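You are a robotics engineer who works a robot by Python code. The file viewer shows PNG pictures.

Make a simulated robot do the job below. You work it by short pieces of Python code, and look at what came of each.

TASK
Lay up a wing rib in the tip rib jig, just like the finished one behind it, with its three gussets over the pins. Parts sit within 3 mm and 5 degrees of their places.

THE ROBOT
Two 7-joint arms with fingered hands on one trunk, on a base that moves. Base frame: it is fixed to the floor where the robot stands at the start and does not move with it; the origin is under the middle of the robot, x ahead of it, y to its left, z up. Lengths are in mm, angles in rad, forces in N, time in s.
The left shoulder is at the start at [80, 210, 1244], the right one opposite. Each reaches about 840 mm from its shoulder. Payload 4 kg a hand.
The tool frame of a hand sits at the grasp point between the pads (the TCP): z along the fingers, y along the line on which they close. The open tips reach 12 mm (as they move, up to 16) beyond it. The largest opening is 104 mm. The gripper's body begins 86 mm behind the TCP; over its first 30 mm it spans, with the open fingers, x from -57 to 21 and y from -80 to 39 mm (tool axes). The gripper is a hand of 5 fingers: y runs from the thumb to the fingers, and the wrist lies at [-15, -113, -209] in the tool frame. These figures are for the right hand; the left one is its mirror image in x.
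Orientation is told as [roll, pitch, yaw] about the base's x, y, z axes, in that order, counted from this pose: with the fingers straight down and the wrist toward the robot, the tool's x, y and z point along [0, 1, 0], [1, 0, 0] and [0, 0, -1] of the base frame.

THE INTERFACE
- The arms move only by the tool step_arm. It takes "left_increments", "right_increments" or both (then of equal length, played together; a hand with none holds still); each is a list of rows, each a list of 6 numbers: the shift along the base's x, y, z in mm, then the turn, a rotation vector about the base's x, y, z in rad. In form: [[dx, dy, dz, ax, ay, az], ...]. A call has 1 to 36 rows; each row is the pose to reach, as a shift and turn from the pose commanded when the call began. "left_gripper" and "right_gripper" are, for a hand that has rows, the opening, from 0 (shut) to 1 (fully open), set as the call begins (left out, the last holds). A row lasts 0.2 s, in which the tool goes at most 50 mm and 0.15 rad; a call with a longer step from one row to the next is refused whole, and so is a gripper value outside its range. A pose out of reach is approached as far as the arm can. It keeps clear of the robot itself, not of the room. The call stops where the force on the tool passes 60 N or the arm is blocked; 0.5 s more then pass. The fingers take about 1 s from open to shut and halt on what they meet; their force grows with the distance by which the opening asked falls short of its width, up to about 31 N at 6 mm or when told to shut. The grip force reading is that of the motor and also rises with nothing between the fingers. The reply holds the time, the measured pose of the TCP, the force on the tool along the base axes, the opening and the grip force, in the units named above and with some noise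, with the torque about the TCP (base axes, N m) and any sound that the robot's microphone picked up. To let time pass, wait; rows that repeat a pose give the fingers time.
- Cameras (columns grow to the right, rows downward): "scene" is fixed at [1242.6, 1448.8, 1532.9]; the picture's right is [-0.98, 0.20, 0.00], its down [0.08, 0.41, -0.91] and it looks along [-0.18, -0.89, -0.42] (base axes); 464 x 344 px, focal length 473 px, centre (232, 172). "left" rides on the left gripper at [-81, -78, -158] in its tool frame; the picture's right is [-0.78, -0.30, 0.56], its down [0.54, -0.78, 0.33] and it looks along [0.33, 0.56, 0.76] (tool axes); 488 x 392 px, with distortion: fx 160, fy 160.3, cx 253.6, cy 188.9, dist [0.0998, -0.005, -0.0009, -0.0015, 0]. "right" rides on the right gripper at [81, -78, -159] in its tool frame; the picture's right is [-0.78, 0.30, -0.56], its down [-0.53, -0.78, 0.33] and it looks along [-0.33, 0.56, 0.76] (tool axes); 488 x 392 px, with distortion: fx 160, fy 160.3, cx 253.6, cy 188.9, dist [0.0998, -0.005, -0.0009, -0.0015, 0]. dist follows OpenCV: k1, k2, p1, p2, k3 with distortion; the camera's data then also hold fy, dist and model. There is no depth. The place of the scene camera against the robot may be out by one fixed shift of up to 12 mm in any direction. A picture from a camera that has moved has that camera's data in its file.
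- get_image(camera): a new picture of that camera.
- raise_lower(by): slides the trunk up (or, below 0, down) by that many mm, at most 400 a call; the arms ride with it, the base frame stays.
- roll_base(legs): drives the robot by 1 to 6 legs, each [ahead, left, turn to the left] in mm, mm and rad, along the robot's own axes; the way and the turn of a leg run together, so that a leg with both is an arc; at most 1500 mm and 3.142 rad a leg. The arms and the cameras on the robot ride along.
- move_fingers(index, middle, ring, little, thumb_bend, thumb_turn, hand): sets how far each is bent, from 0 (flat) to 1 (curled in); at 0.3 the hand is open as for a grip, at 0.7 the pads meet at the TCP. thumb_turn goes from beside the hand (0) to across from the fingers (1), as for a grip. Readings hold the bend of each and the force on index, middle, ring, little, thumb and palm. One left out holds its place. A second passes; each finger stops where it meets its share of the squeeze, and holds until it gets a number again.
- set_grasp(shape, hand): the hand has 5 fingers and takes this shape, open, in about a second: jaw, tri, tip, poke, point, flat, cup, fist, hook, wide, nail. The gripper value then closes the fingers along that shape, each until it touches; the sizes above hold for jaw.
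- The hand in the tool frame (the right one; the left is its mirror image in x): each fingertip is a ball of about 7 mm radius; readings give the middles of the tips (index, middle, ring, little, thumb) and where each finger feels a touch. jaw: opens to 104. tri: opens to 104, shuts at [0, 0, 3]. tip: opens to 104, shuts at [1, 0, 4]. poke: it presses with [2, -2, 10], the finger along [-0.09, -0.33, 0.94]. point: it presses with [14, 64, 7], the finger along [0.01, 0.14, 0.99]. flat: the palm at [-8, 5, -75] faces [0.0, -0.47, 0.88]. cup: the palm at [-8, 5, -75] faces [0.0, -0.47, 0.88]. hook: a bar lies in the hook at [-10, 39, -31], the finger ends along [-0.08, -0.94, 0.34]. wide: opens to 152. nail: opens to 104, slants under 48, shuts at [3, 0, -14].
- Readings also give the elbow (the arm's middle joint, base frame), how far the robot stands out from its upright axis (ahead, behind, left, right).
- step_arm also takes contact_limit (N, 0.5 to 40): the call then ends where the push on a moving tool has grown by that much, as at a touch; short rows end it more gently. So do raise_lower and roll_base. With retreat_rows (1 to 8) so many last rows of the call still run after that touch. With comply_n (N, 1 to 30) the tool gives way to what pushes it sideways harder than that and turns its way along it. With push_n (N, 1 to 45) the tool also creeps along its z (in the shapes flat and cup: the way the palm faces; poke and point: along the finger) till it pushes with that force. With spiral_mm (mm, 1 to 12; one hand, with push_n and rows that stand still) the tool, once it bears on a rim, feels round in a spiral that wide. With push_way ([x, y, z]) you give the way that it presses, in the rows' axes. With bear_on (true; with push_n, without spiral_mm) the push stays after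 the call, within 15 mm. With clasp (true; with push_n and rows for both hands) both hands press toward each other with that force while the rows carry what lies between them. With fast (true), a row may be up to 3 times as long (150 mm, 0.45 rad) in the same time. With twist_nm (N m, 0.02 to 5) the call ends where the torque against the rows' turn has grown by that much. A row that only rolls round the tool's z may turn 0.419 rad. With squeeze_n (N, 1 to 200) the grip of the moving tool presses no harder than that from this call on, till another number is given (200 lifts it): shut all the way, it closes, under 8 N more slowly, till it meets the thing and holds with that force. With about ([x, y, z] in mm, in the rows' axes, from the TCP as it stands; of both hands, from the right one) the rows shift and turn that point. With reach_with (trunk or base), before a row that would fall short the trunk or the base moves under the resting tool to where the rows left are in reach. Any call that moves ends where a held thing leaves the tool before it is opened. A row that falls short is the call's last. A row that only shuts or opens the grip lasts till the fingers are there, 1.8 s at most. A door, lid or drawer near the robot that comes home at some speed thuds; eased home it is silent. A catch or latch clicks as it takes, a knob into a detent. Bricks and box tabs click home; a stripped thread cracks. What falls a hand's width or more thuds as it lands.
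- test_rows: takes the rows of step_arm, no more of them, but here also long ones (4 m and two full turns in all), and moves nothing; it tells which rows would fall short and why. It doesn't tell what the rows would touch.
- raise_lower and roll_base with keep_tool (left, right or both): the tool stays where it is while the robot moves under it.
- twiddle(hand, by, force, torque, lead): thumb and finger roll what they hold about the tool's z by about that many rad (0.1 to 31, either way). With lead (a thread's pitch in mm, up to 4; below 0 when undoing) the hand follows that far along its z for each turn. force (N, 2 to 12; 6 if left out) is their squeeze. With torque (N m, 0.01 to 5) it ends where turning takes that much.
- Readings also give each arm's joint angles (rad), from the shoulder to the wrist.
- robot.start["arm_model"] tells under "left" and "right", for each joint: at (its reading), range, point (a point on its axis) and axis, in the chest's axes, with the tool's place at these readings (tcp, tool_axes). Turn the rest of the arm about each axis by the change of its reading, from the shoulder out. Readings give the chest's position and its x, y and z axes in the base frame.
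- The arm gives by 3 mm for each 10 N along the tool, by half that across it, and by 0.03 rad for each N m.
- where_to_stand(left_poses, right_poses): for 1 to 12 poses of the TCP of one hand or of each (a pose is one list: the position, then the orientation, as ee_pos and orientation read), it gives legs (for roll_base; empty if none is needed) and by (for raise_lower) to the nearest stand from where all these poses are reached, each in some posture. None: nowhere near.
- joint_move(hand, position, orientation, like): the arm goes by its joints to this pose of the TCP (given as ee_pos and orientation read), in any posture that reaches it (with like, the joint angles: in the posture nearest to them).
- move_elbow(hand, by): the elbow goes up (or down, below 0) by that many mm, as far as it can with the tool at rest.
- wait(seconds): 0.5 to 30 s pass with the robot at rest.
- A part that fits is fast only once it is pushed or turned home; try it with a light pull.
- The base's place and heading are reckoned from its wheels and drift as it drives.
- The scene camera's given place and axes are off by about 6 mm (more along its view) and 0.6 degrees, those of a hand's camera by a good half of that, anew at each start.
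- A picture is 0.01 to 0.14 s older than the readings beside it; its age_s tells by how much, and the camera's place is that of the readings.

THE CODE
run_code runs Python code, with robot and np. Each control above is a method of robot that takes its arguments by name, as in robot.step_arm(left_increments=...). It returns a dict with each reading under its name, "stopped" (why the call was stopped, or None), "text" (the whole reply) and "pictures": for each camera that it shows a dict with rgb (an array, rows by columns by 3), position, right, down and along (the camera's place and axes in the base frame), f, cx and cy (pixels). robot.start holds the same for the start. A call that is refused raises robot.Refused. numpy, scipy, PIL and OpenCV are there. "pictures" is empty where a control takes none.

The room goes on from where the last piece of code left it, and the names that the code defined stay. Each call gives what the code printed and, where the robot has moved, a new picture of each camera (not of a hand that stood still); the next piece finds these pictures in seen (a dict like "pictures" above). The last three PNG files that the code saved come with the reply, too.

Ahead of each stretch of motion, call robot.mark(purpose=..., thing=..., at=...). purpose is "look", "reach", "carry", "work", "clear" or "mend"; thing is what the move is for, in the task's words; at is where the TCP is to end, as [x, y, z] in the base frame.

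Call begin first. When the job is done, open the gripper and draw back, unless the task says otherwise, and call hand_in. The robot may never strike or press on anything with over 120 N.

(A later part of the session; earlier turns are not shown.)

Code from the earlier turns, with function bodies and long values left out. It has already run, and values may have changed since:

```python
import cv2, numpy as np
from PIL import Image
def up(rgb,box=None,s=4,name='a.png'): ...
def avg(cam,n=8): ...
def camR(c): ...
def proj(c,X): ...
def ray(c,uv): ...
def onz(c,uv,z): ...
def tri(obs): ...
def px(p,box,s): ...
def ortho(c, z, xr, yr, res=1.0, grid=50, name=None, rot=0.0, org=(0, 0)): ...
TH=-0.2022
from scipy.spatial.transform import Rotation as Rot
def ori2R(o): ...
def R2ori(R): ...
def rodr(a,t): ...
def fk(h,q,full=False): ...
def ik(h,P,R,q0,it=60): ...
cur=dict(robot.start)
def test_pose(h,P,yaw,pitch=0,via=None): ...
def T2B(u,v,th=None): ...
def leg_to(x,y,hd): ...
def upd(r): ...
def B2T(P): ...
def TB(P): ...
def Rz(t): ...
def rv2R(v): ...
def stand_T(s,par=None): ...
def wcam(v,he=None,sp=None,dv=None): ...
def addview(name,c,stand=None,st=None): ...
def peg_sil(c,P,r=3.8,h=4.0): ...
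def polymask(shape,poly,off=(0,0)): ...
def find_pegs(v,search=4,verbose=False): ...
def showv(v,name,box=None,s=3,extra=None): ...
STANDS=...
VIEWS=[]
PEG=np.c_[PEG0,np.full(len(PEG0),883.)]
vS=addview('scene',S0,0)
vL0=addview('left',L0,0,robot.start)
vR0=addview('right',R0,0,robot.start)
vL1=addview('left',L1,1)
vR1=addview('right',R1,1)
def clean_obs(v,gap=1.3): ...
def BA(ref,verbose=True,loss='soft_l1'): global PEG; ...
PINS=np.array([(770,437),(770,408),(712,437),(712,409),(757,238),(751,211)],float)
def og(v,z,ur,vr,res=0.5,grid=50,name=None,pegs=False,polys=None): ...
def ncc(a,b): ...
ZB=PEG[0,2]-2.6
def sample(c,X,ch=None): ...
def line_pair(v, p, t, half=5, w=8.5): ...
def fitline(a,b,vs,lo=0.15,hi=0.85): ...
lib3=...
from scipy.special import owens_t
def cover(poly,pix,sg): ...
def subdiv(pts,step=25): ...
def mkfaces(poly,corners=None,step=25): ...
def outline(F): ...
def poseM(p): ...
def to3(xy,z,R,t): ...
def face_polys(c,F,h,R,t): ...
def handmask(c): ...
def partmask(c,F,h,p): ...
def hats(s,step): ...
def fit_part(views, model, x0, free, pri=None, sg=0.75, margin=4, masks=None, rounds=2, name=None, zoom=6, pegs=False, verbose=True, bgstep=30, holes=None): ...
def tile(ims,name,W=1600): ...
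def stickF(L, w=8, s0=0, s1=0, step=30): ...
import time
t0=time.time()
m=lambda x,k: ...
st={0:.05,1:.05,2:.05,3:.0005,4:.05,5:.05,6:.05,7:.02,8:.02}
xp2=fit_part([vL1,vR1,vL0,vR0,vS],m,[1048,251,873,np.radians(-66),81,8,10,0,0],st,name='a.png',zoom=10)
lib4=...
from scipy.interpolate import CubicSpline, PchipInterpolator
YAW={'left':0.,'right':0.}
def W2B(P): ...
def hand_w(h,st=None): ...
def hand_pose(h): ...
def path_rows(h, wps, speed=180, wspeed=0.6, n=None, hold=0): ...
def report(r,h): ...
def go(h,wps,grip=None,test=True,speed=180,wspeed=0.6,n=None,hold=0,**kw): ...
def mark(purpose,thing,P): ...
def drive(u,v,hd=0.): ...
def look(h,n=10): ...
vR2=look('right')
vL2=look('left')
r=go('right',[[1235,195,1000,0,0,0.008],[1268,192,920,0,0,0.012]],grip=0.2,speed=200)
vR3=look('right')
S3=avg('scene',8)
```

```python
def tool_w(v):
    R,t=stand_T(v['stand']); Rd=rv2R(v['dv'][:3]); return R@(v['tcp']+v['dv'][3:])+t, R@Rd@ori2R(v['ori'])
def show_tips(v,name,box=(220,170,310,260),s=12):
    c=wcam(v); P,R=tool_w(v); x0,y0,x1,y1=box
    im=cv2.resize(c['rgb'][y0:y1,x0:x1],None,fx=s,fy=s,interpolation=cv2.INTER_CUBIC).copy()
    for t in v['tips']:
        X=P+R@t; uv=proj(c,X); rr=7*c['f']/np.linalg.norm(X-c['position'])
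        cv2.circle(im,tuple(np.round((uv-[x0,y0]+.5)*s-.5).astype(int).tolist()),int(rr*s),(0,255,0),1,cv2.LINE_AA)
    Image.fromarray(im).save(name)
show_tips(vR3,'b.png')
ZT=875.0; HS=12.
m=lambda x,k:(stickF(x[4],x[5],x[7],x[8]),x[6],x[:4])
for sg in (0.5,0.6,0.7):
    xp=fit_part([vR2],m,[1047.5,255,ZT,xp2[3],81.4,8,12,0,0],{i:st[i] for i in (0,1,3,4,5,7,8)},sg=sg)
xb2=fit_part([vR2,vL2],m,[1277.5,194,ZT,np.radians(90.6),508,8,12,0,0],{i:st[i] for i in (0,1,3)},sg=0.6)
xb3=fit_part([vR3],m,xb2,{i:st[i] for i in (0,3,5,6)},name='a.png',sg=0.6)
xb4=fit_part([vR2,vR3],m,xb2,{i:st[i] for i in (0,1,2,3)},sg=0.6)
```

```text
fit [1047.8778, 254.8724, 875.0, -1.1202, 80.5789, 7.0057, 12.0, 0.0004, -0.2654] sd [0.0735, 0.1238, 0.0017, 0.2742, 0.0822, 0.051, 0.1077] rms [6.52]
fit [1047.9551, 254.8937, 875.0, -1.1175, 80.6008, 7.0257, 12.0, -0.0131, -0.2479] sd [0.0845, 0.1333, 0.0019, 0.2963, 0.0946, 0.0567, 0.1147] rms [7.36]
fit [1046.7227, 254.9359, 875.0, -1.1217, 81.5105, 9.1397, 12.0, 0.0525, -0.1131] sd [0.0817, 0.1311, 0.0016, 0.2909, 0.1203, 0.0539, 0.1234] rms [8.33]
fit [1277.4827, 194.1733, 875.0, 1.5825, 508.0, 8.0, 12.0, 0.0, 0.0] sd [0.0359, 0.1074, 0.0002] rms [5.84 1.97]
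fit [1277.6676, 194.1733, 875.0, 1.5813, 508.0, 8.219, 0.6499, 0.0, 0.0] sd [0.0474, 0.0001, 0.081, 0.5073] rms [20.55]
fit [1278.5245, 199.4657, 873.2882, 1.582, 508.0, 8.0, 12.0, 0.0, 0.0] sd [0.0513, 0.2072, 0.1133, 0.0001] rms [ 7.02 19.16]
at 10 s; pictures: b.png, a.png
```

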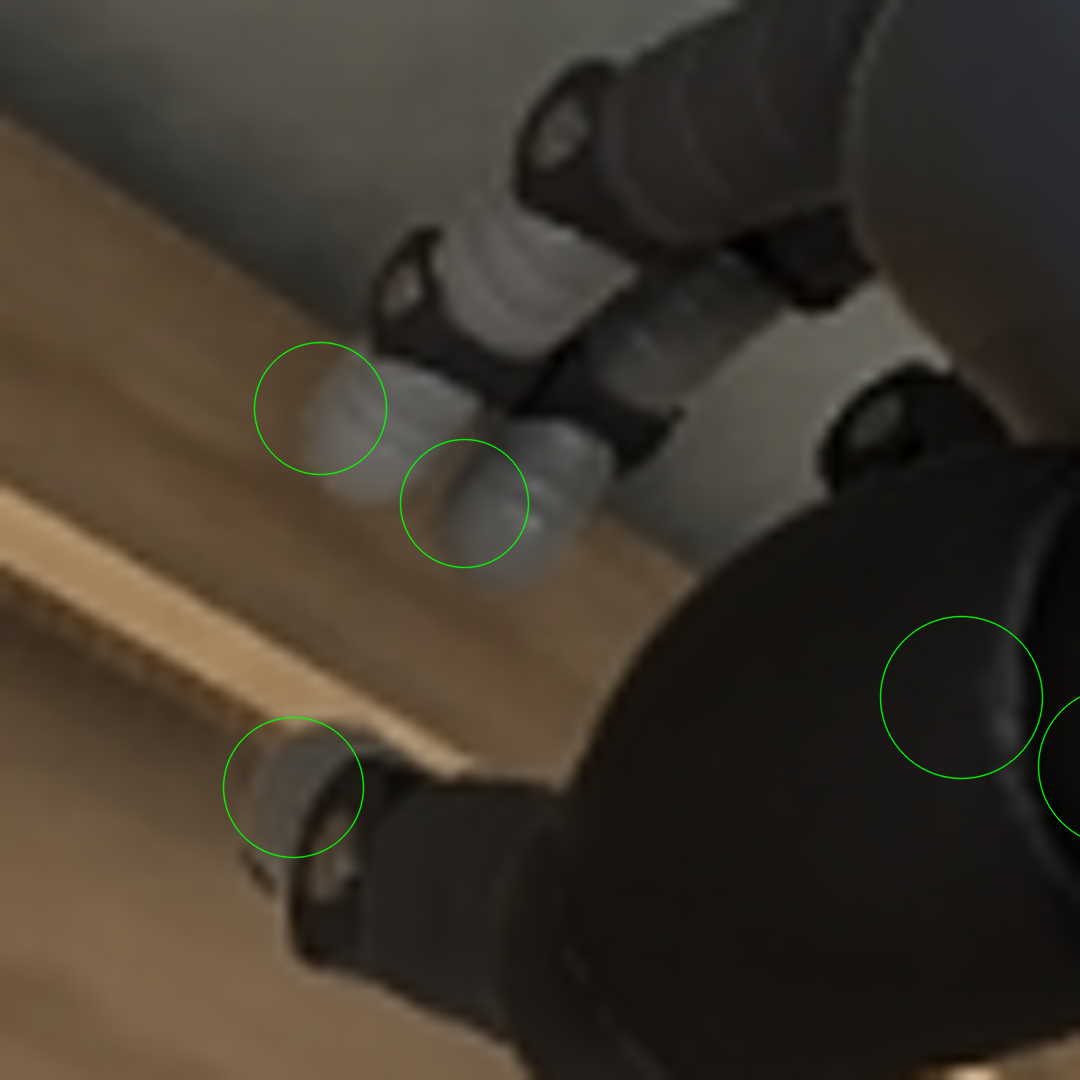

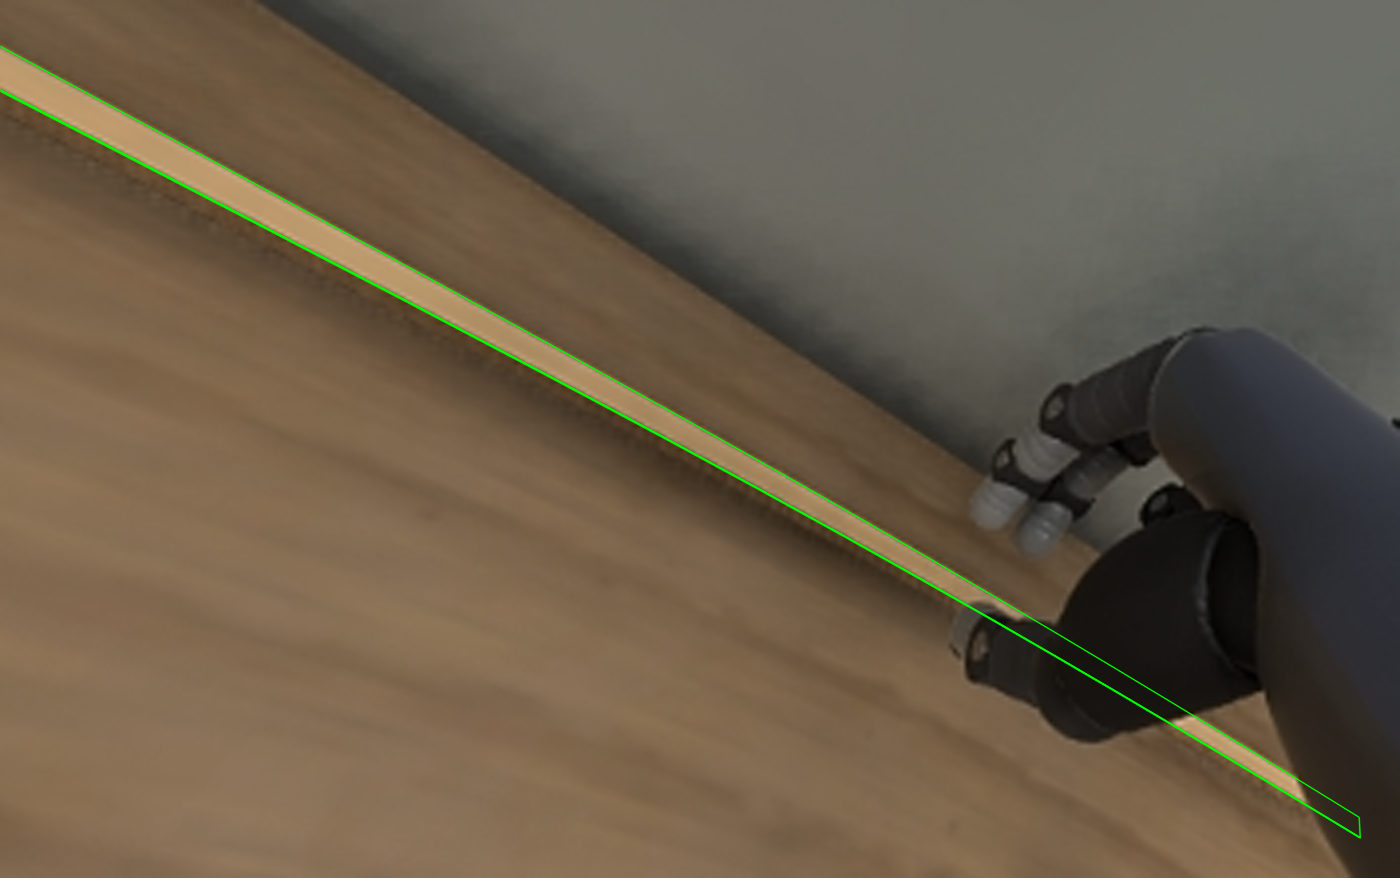

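```python
def descend(h,tgt,zend,step=1.0,limit=2.5,n1=6,grip=None,**kw):
    rows,end=path_rows(h,[tgt],n=n1); last=np.array(rows[-1]); z=tgt[2]
    while z>zend+1e-6:
        z-=step; last=last.copy(); last[2]-=step; rows.append(last.tolist())
    a={h+'_increments':rows}
    if grip is not None: a[h+'_gripper']=float(grip)
    r=upd(robot.step_arm(**a,contact_limit=limit,**kw)); YAW[h]=end[5]; report(r,h); return r
r=descend('right',[1277.6,195,881,0,0,np.radians(0.62)],866)
vR4=look('right'); show_tips(vR4,'a.png')
```

```text
right t 15.0 stop stopped in row 18 (right hand): the force on the tool changed by as much as was asked; the commanded pose now lies on the row's line, as far along as the tool got pose [1274.3  196.8  871.6] [0.29 0.17 0.7 ] F [0.2, 0.8, 0.0] open 20.1 grip 0.0 ff [0.0, 0.1, 0.0, 0.0, 0.2, 0.1] elbow [ 860.  158. 1064.] chest z 1244.3
   tips [[10.3, 18.0, 4.1], [-9.2, 17.3, 3.6], [-25.3, -6.8, -54.7], [-36.7, -7.8, -60.4], [-0.5, -19.0, 2.9]] q [0.485, 0.976, -0.782, 0.777, 0.614, -0.934, 0.019]
   >> right joints allow a turn about the tool's z of: [1.222, -0.698]
   >> stopped in row 18 (right hand): the force on the tool changed by as much as was asked; the commanded pose now lies on the row's line, as far along as the tool got
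at 15 s; pictures: scene, right, a.png
```

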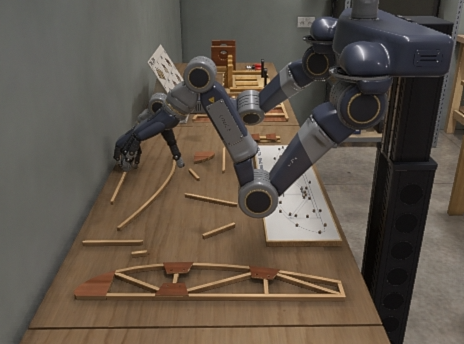

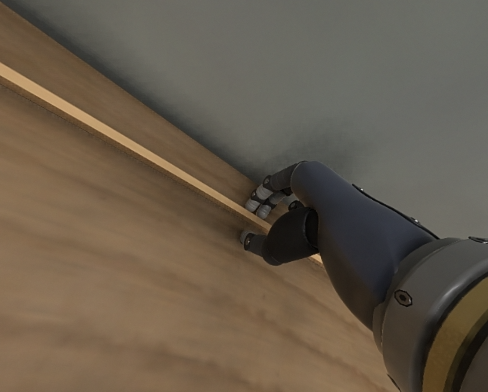

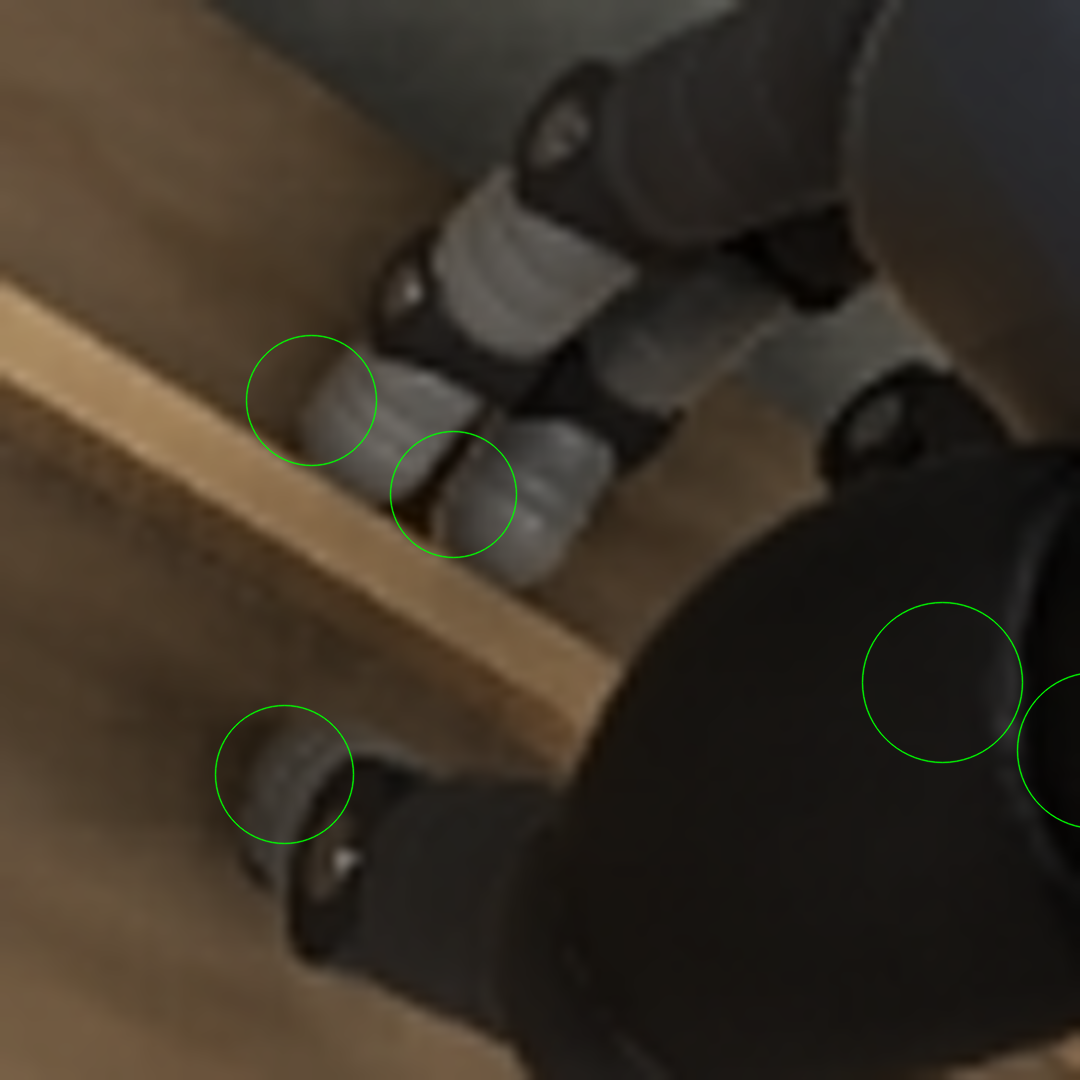

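```python
for h in ('right','left'):
  for v in VIEWS:
    if v['name']==h:
        R=ori2R(v['ori']); c=v['cam']; Rc=R.T@camR(c).T
        print(h,np.round(R.T@(c['position']-v['tcp']),2),np.round(Rc[:,0],4),np.round(Rc[:,2],4))
for i in range(5):
    p=robot.get_image(camera='right')['pictures']['right']; print(p['position'],p['along'],p['age_s'])
print(seen['right']['position'],seen['right']['along'])
print(r['text'])
```

```text
right [  78.7  -79.  -159. ] [-0.7776  0.2974 -0.554 ] [-0.3313  0.5552  0.7629]
right [  80.22  -78.35 -159.53] [-0.7762  0.2945 -0.5575] [-0.3362  0.5545  0.7611]
right [  81.22  -78.39 -158.54] [-0.7751  0.2971 -0.5576] [-0.3333  0.5576  0.7603]
right [  79.65  -77.5  -157.46] [-0.7772  0.2954 -0.5555] [-0.3337  0.555   0.762 ]
right [  79.32  -79.33 -158.87] [-0.7753  0.2958 -0.558 ] [-0.3344  0.5572  0.76  ]
left [ -81.24  -77.98 -158.84] [-0.7747 -0.2958  0.5589] [0.3365 0.5553 0.7604]
left [ -81.04  -76.79 -160.17] [-0.7753 -0.2974  0.5571] [0.3336 0.5564 0.7611]
left [ -79.02  -78.26 -157.6 ] [-0.7777 -0.2956  0.5549] [0.3321 0.5563 0.7617]
[1225.3   28.9 1031.1] [ 0.4825 -0.4294 -0.7633] 0.036
[1225.3   28.9 1031.1] [ 0.4825 -0.4294 -0.7633] 0.036
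[1225.3   28.9 1031.1] [ 0.4825 -0.4294 -0.7633] 0.036
[1225.3   28.9 1031.1] [ 0.4825 -0.4294 -0.7633] 0.036
[1225.3   28.9 1031.1] [ 0.4825 -0.4294 -0.7633] 0.036
[1225.3   28.9 1031.1] [ 0.4825 -0.4294 -0.7633]
time_s: 15.0
left_ee_pos: [1214.4, 441.0, 1090.0]
left_orientation: [0.003, 0.005, -0.206]
left_wrist_force: [0.4, -0.1, 0.0]
left_ft_torque: [0.0, 0.0, 0.0]
left_opening: 103.7
left_grasp_force: 0.0
left_shape: jaw
left_bend: [0.3, 0.3, 0.3, 0.3, 0.3, 0.97]
left_finger forces: [0.0, 0.0, 0.0, 0.1, 0.0, 0.1]
left_fingertips: [[-5.9, 57.4, 2.8], [10.6, 58.6, 3.9], [27.5, 59.8, -0.5], [43.6, 56.7, -19.0], [0.3, -58.6, 1.8]]
left_joint angles: [-0.007, 0.826, -0.026, 1.827, 0.0, -2.007, 0.03]
left_elbow: [983.7, 514.1, 1023.3]
right_ee_pos: [1287.9, -63.1, 871.6]
right_orientation: [0.005, 0.003, -0.19]
right_wrist_force: [0.2, 0.8, 0.0]
right_ft_torque: [-0.01, 0.0, 0.03]
right_opening: 20.1
right_grasp_force: 0.0
right_shape: tri
right_bend: [0.61, 0.62, 0.95, 0.96, 0.62, 1.0]
right_finger forces: [0.0, 0.1, 0.0, 0.0, 0.2, 0.1]
right_fingertips: [[10.3, 18.0, 4.1], [-9.2, 17.3, 3.6], [-25.3, -6.8, -54.7], [-36.7, -7.8, -60.4], [-0.5, -19.0, 2.9]]
right_joint angles: [0.485, 0.976, -0.782, 0.777, 0.614, -0.934, 0.019]
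right_elbow: [874.2, -18.2, 1063.6]
right joints allow a turn about the tool's z of: [1.222, -0.698]
trunk travel left (down, up): [-619.0, 221.0]
robot x, y, heading: [660.0, 371.3, -0.211]
stands out: [758.0, 270.0, 274.0, 405.0]
chest position: [664.8, 366.8, 1244.3]
chest axes: [[0.979, -0.2038, -0.0032], [0.2038, 0.979, 0.0005], [0.003, -0.0011, 1.0]]
stopped in row 18 (right hand): the force on the tool changed by as much as was asked; the commanded pose now lies on the row's line, as far along as the tool got
at 15 s; pictures: none, as the robot has not moved
```

```python
lib5=r'''
HM={}
def build_hm():
    R_=np.array([(291,163),(302,160),(316,161),(345,181),(380,204),(382,190),(420,208),(434,228),(445,238),(470,236),(488,234),(488,392),(392,392),(378,352),(372,334),(345,305),(329,280),(316,251),(300,254),(290,190)])
    HM['right']=cv2.dilate(polymask((392,488),R_.astype(float)),np.ones((7,7),np.uint8))>0
    L_=R_.astype(float).copy(); L_[:,0]=500-L_[:,0]; L_[L_[:,0]<13,0]=0; L_[:,1]-=3
    HM['left']=cv2.dilate(polymask((392,488),L_),np.ones((9,9),np.uint8))>0
build_hm()
def handmask(c):
    im=cv2.GaussianBlur(c['f32'],(0,0),0.7); r,b=im[...,0],im[...,2]
    m=(((r-b)<0.16*r+4)&(im.mean(2)<150))|(r<38)
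    m=cv2.morphologyEx(m.astype(np.uint8),cv2.MORPH_OPEN,np.ones((3,3),np.uint8))
    m=cv2.dilate(m,cv2.getStructuringElement(cv2.MORPH_ELLIPSE,(7,7)))>0
    if 'hand' in c: m|=HM[c['hand']]
    return m
def look(h,n=10):
    c=avg(h,n)
    if h!='scene': c['hand']=h
    return addview(h,c)
def nudge(h,d,rv=(0,0,0),n=3,hold=1,grip=None,**kw):
    # small step in world axes from the commanded pose
    Rs,_=stand_T(len(STANDS)-1); e=np.r_[Rs.T@np.array(d,float),Rs.T@np.array(rv,float)]
    k=np.arange(1,n+1)/n; k=k*k*(3-2*k) if n>2 else k
    rows=[(e*a).tolist() for a in k]+[e.tolist()]*hold
    a={h+'_increments':rows}
    if grip is not None: a[h+'_gripper']=float(grip)
    r=upd(robot.step_arm(**a,**kw)); report(r,h); return r
'''
exec(lib5)
for v in VIEWS:
    if v['name']!='scene': v['cam']['hand']=v['name']
x=fit_part([vR4],m,xb2,{i:st[i] for i in (0,3)},sg=0.6)
print(tool_w(vR4)[0])
r=nudge('right',[2.5,0,2],n=1,hold=5,grip=0,squeeze_n=12)
vR5=look('right'); show_tips(vR5,'a.png')
x5=fit_part([vR5],m,x,{i:st[i] for i in (0,3)},sg=0.6,name='b.png')
```

```text
fit [1276.764, 194.1733, 875.0, 1.5808, 508.0, 8.0, 12.0, 0.0, 0.0] sd [0.0218, 0.0001] rms [5.62]
[1274.3339  196.828   871.6   ]
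right t 16.7 stop None pose [1276.   195.2  873.9] [0.34 0.06 0.7 ] F [-0.7, -0.3, 0.0] open 2.8 grip 11.9 ff [5.9, 5.3, 0.0, 0.0, 11.3, 0.1] elbow [ 858.  159. 1068.] chest z 1244.3
   tips [[9.1, 6.3, 5.1], [-9.1, 7.8, 3.9], [-24.6, -7.2, -61.7], [-35.1, -7.6, -67.6], [-0.1, -10.2, 2.0]] q [0.478, 0.983, -0.78, 0.764, 0.618, -0.93, 0.017]
   >> right joints allow a turn about the tool's z of: [1.222, -0.698]
fit [1279.3359, 194.1733, 875.0, 1.589, 508.0, 8.0, 12.0, 0.0, 0.0] sd [0.0367, 0.0002] rms [11.62]
at 17 s; pictures: scene, right, a.png, b.png
```

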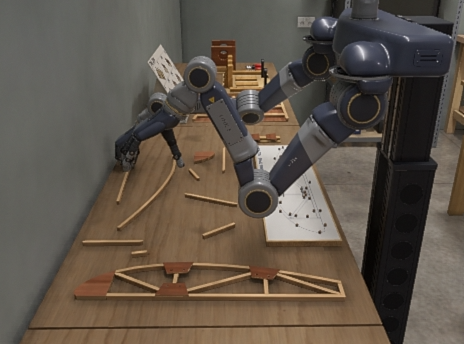

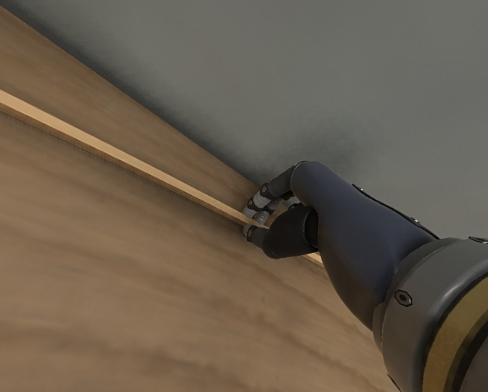

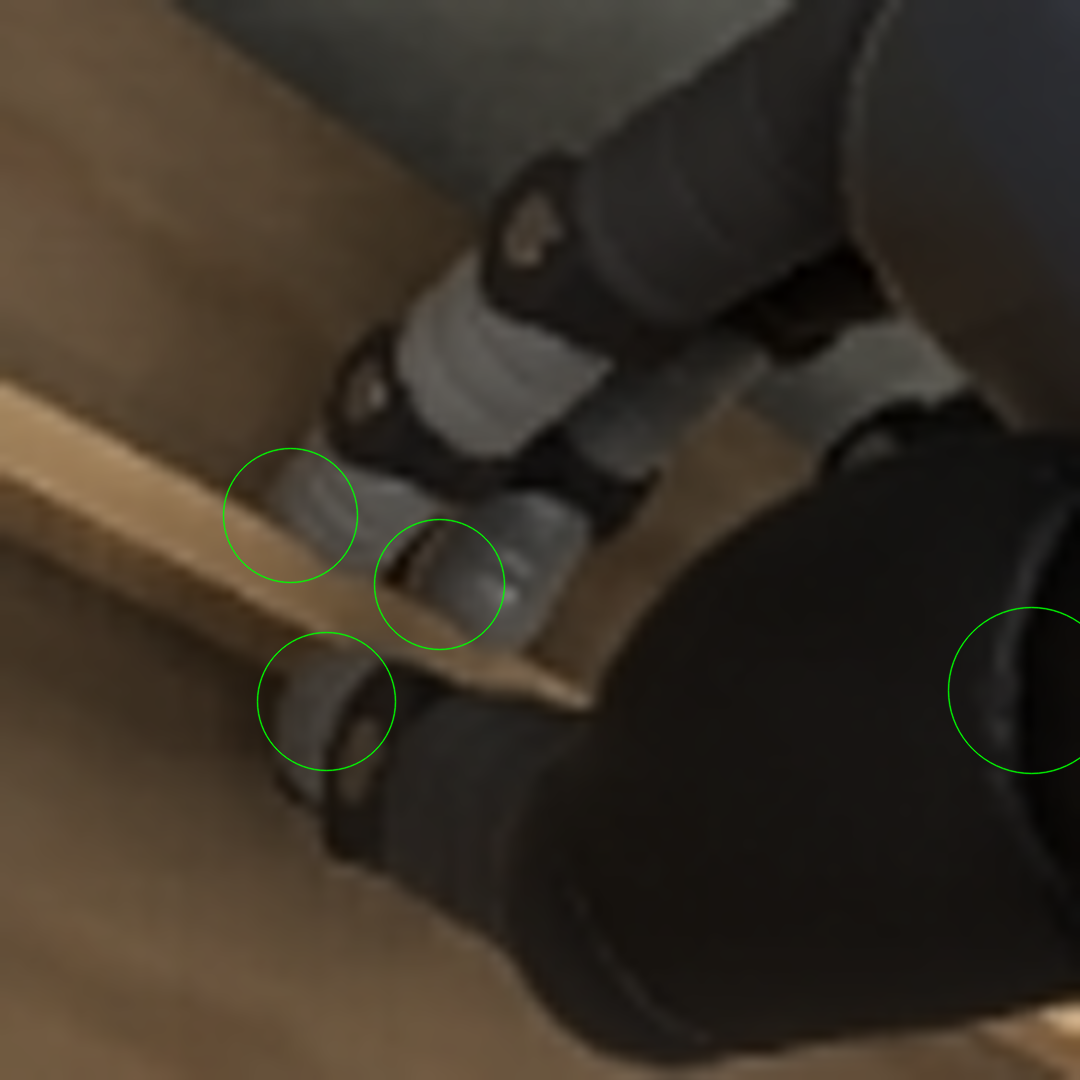

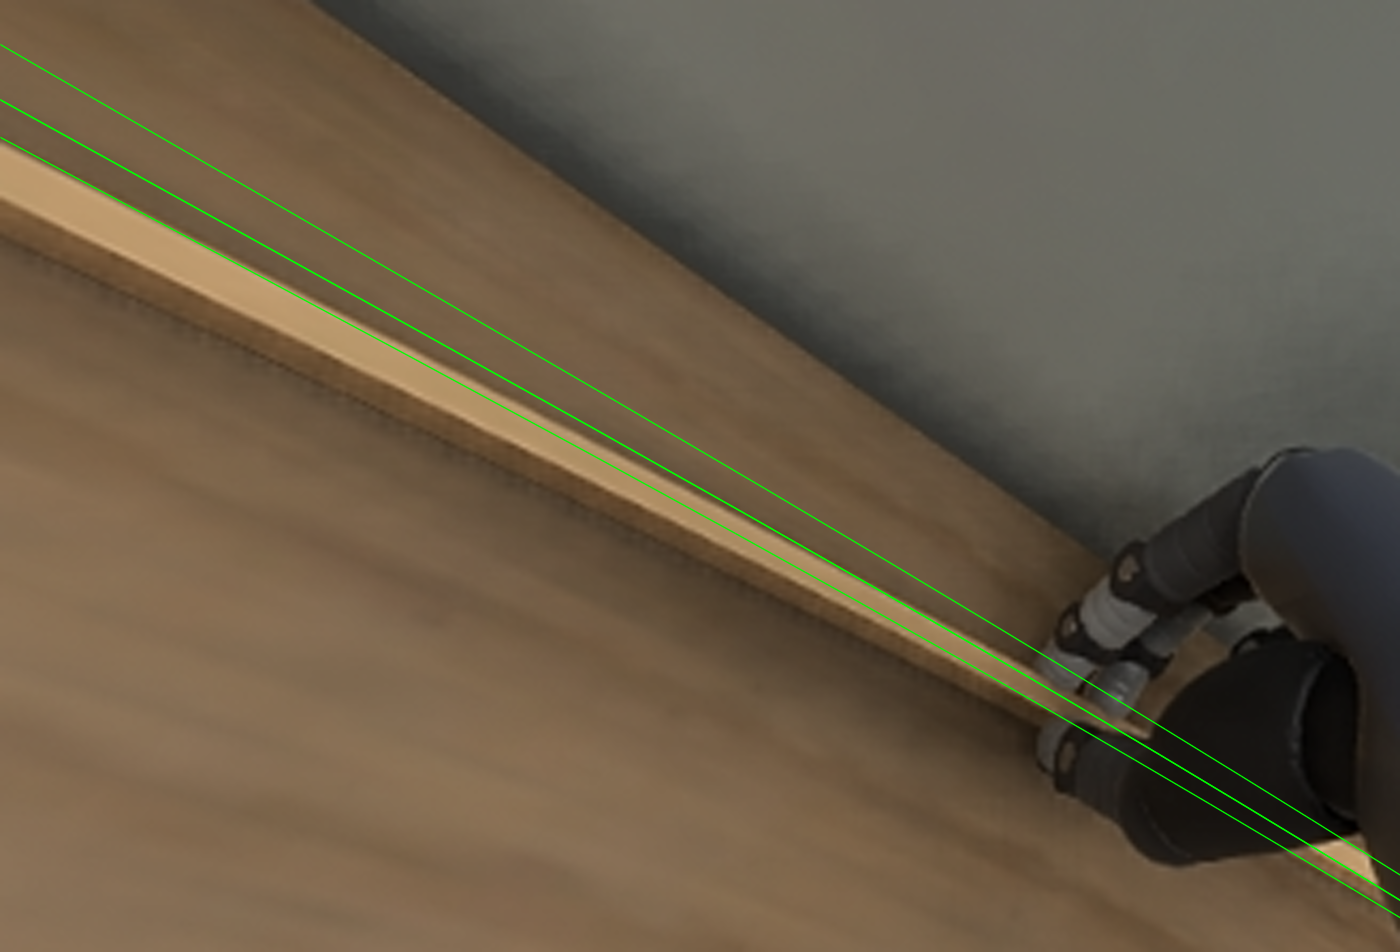

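```python
m6=lambda x,k:(stickF(x[6],x[7]),x[8],x[:6])
st6={0:.05,1:.05,2:.05,3:.0005,4:.005,5:.0005,6:.05,7:.05,8:.05}
ZT=872.5
x4=fit_part([vR4],m6,[1277.5,194,ZT,1.5808,0,0,508,8,12],{i:st6[i] for i in (0,3,7,8)},sg=0.55,name='a.png')
x5=fit_part([vR5],m6,[1275.5,194,ZT,1.65,0,0,508,x4[7],x4[8]],{i:st6[i] for i in (0,3)},sg=0.55,margin=7)
x5=fit_part([vR5],m6,x5,{i:st6[i] for i in (0,3,4)},sg=0.55,name='b.png')
print(r['text'])
```

```text
fit [1278.1497, 194.0, 872.5, 1.5813, 0.0, 0.0, 508.0, 8.266, 10.2603] sd [0.0213, 0.0001, 0.0137, 0.1325] rms [5.17]
fit [1275.3914, 194.0, 872.5, 1.6333, 0.0, 0.0, 508.0, 8.266, 10.2603] sd [0.0216, 0.0001] rms [5.52]
fit [1275.2248, 194.0, 872.5, 1.6323, 0.073, 0.0, 508.0, 8.266, 10.2603] sd [0.0225, 0.0001, 0.0027] rms [5.2]
time_s: 16.7
left_ee_pos: [1214.3, 441.0, 1090.2]
left_orientation: [0.003, 0.003, -0.206]
left_wrist_force: [-0.1, 0.6, -0.3]
left_mean force: [0.02, 0.04, -0.05]
left_ft_torque: [-0.03, 0.0, -0.02]
left_opening: 103.7
left_grasp_force: 0.1
left_shape: jaw
left_bend: [0.3, 0.3, 0.3, 0.3, 0.3, 0.97]
left_finger forces: [0.0, 0.0, 0.0, 0.0, 0.0, 0.0]
left_fingertips: [[-5.9, 57.4, 2.8], [10.6, 58.6, 3.9], [27.5, 59.8, -0.5], [43.6, 56.7, -19.0], [0.3, -58.6, 1.8]]
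left_joint angles: [-0.007, 0.826, -0.026, 1.829, 0.0, -2.009, 0.03]
left_elbow: [983.7, 514.1, 1023.3]
right_ee_pos: [1289.2, -65.0, 873.9]
right_orientation: [0.006, 0.001, -0.19]
right_wrist_force: [-0.7, -0.3, 0.0]
right_mean force: [-0.04, 0.13, 0.32]
right_ft_torque: [0.03, 0.03, -0.01]
right_opening: 2.8
right_grasp_force: 11.9
right_shape: tri
right_bend: [0.69, 0.69, 0.99, 1.0, 0.68, 1.0]
right_finger forces: [5.9, 5.3, 0.0, 0.0, 11.3, 0.1]
right_fingertips: [[9.1, 6.3, 5.1], [-9.1, 7.8, 3.9], [-24.6, -7.2, -61.7], [-35.1, -7.6, -67.6], [-0.1, -10.2, 2.0]]
right_touch: [[8.7, 2.3, 4.1], [-9.3, 2.6, 2.2], -, -, [0.2, -5.3, 2.7]]
right_joint angles: [0.478, 0.983, -0.78, 0.764, 0.618, -0.93, 0.017]
right_elbow: [872.4, -16.1, 1067.5]
right joints allow a turn about the tool's z of: [1.222, -0.698]
trunk travel left (down, up): [-619.0, 221.0]
robot x, y, heading: [660.0, 371.3, -0.211]
stands out: [754.0, 270.0, 274.0, 404.0]
chest position: [664.8, 366.8, 1244.3]
chest axes: [[0.979, -0.2038, -0.0032], [0.2038, 0.979, 0.0005], [0.0031, -0.0011, 1.0]]
at 17 s; pictures: a.png, b.png
```

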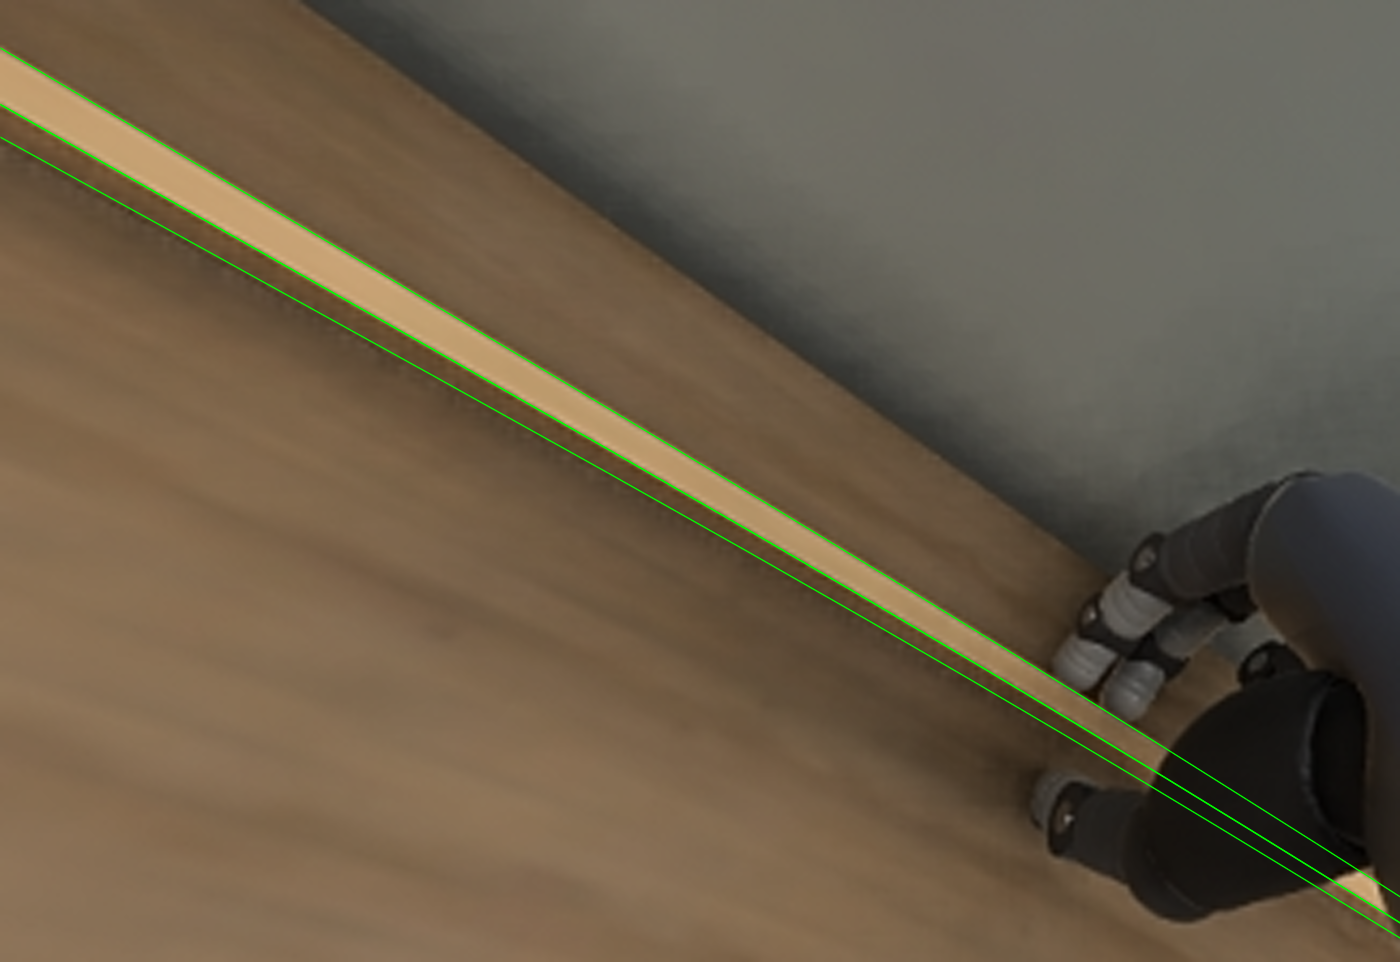

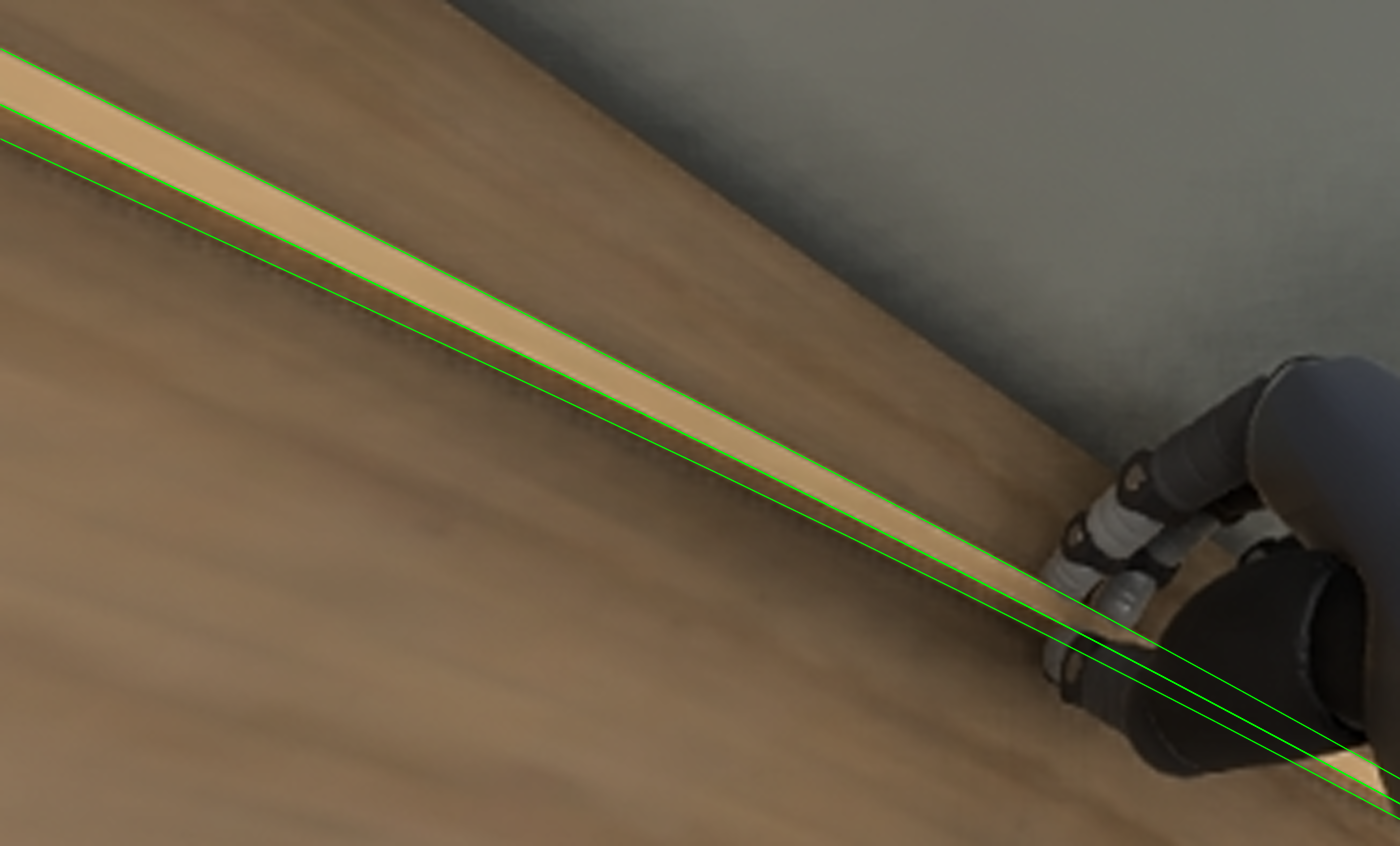

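```python
def cam_T(c): return camR(c).T,np.array(c['position'])
def in_cam(v,p):
    Rc,tc=cam_T(wcam(v)); R,t=poseM(p); return Rc.T@R,Rc.T@(t-tc)
def from_cam(v,Rt):
    Rc,tc=cam_T(wcam(v)); R=Rc@Rt[0]; t=Rc@Rt[1]+tc
    yaw=np.arctan2(R[1,0],R[0,0]); rv=Rot.from_matrix(Rz(-yaw)@R).as_rotvec()
    yaw+=rv[2]; rv=Rot.from_matrix(Rz(-yaw)@R).as_rotvec()
    return np.r_[t,yaw,rv[:2]]
mark('carry','bottom cap strip',[686,308,892])
r=go('right',[[1275,195,892,0,0,0.01],[1240,195,935,0,0,0.0]],speed=100)
vR6=look('right')
g5=in_cam(vR5,x5[:6]); p=from_cam(vR6,g5); print(p)
x6=fit_part([vR6],m6,np.r_[p,x5[6:]],{i:st6[i] for i in (0,3,4)},sg=0.55,name='a.png')
mm=lambda x,k:(stickF(x[4],x[5],x[7],x[8]),x[6],x[:4])
xt=fit_part([vL2],mm,[1148,711,ZT,np.radians(9),37,8,12,0,0],{i:st[i] for i in (0,1,3,4,7,8)},sg=0.55,name='b.png',zoom=16)
```

```text
right t 18.2 stop None pose [1241.7  196.6  935.1] [-0.29  0.   -0.39] F [0.3, -0.5, 0.7] open 2.8 grip 11.9 ff [5.8, 5.3, 0.0, 0.0, 11.2, 0.0] elbow [ 841.  138. 1055.] chest z 1244.3
   tips [[9.1, 6.3, 5.1], [-9.1, 7.8, 3.9], [-25.2, -5.2, -64.8], [-36.7, -6.1, -70.3], [-0.1, -10.2, 2.0]] q [0.592, 0.946, -0.782, 1.093, 0.553, -1.171, 0.115]
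   >> right joints allow a turn about the tool's z of: [1.745, -1.047]
[1240.2593  194.2933  935.3912    1.6146    0.0713    0.0091]
fit [1239.8524, 194.2933, 935.3912, 1.6133, 0.1254, 0.0091, 508.0, 8.266, 10.2603] sd [0.0255, 0.0002, 0.0021] rms [5.62]
fit [1147.92, 711.594, 872.5, 0.1852, 36.3539, 8.0, 12.0, -0.0654, -0.2808] sd [0.1603, 0.0859, 0.0066, 0.2998, 0.0894, 0.141] rms [4.26]
at 18 s; pictures: scene, right, a.png, b.png
```

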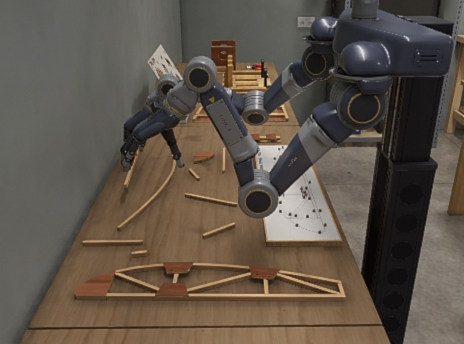

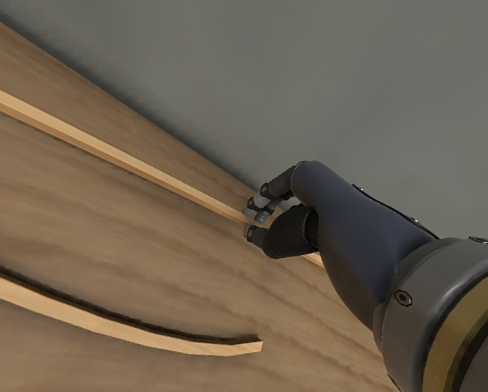

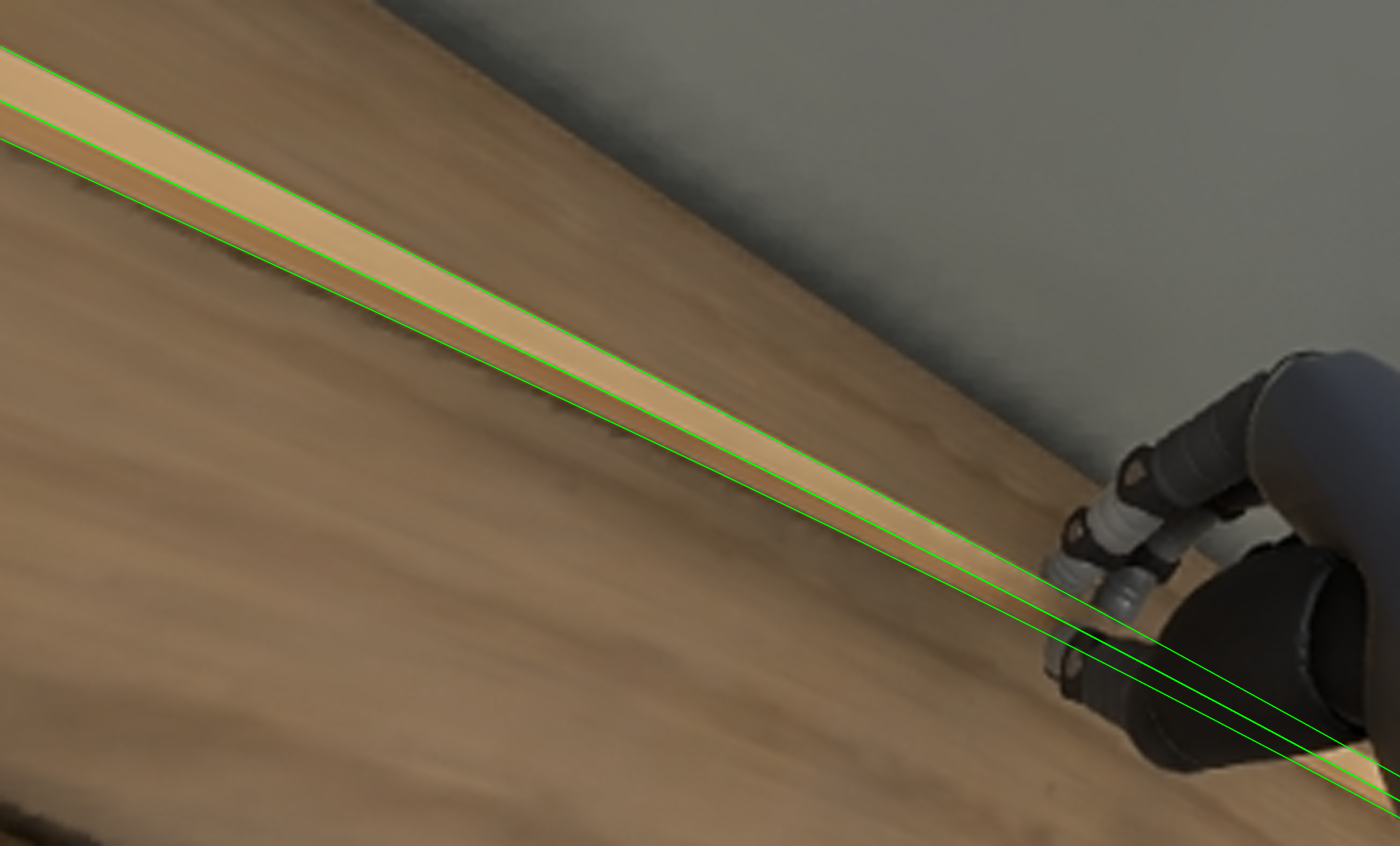

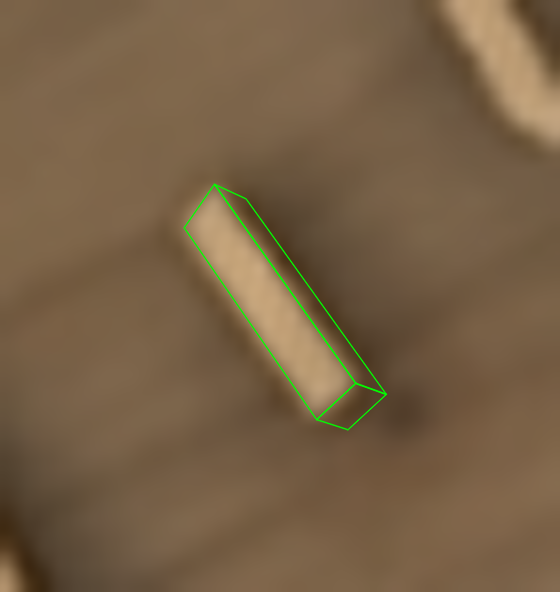

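```python
mark('reach','tail post',[1148,711,874])
r=upd(robot.set_grasp(shape='tri',hand='left'))
r=go('left',[[1130,695,990,0,0,np.radians(-55)],[1148,711,905,0,0,np.radians(-79.4)]],grip=0.2,speed=200,wspeed=0.7)
vL3=look('left'); show_tips(vL3,'a.png',box=(190,170,280,260))
xt3=fit_part([vL3],mm,xt,{i:st[i] for i in (0,1,3,4,7,8)},sg=0.55,name='b.png',zoom=16,margin=6)
```

```text
left t 23.1 stop None pose [1146.   711.8  904.9] [  0.     0.06 -79.34] F [0.4, -0.3, -0.4] open 21.4 grip 0.0 ff [0.0, 0.0, 0.0, 0.0, 0.1, 0.0] elbow [ 855.  759. 1030.] chest z 1244.3
   tips [[-9.0, 16.8, 3.5], [9.4, 18.7, 3.9], [24.6, -6.7, -54.9], [36.4, -7.9, -62.4], [-0.1, -18.3, 2.7]] q [0.272, 0.841, -0.037, 0.955, 0.691, -1.777, -1.477]
   >> left joints allow a turn about the tool's z of: [0.873, -4.014]
fit [1182.8169, 717.1272, 872.5, 0.1905, 101.3143, 8.0, 12.0, -0.0036, 15.3318] sd [1.4425, 0.3003, 0.0026, 2.9288, 0.0353, 0.887] rms [4.43]
at 23 s; pictures: scene, left, a.png, b.png
```

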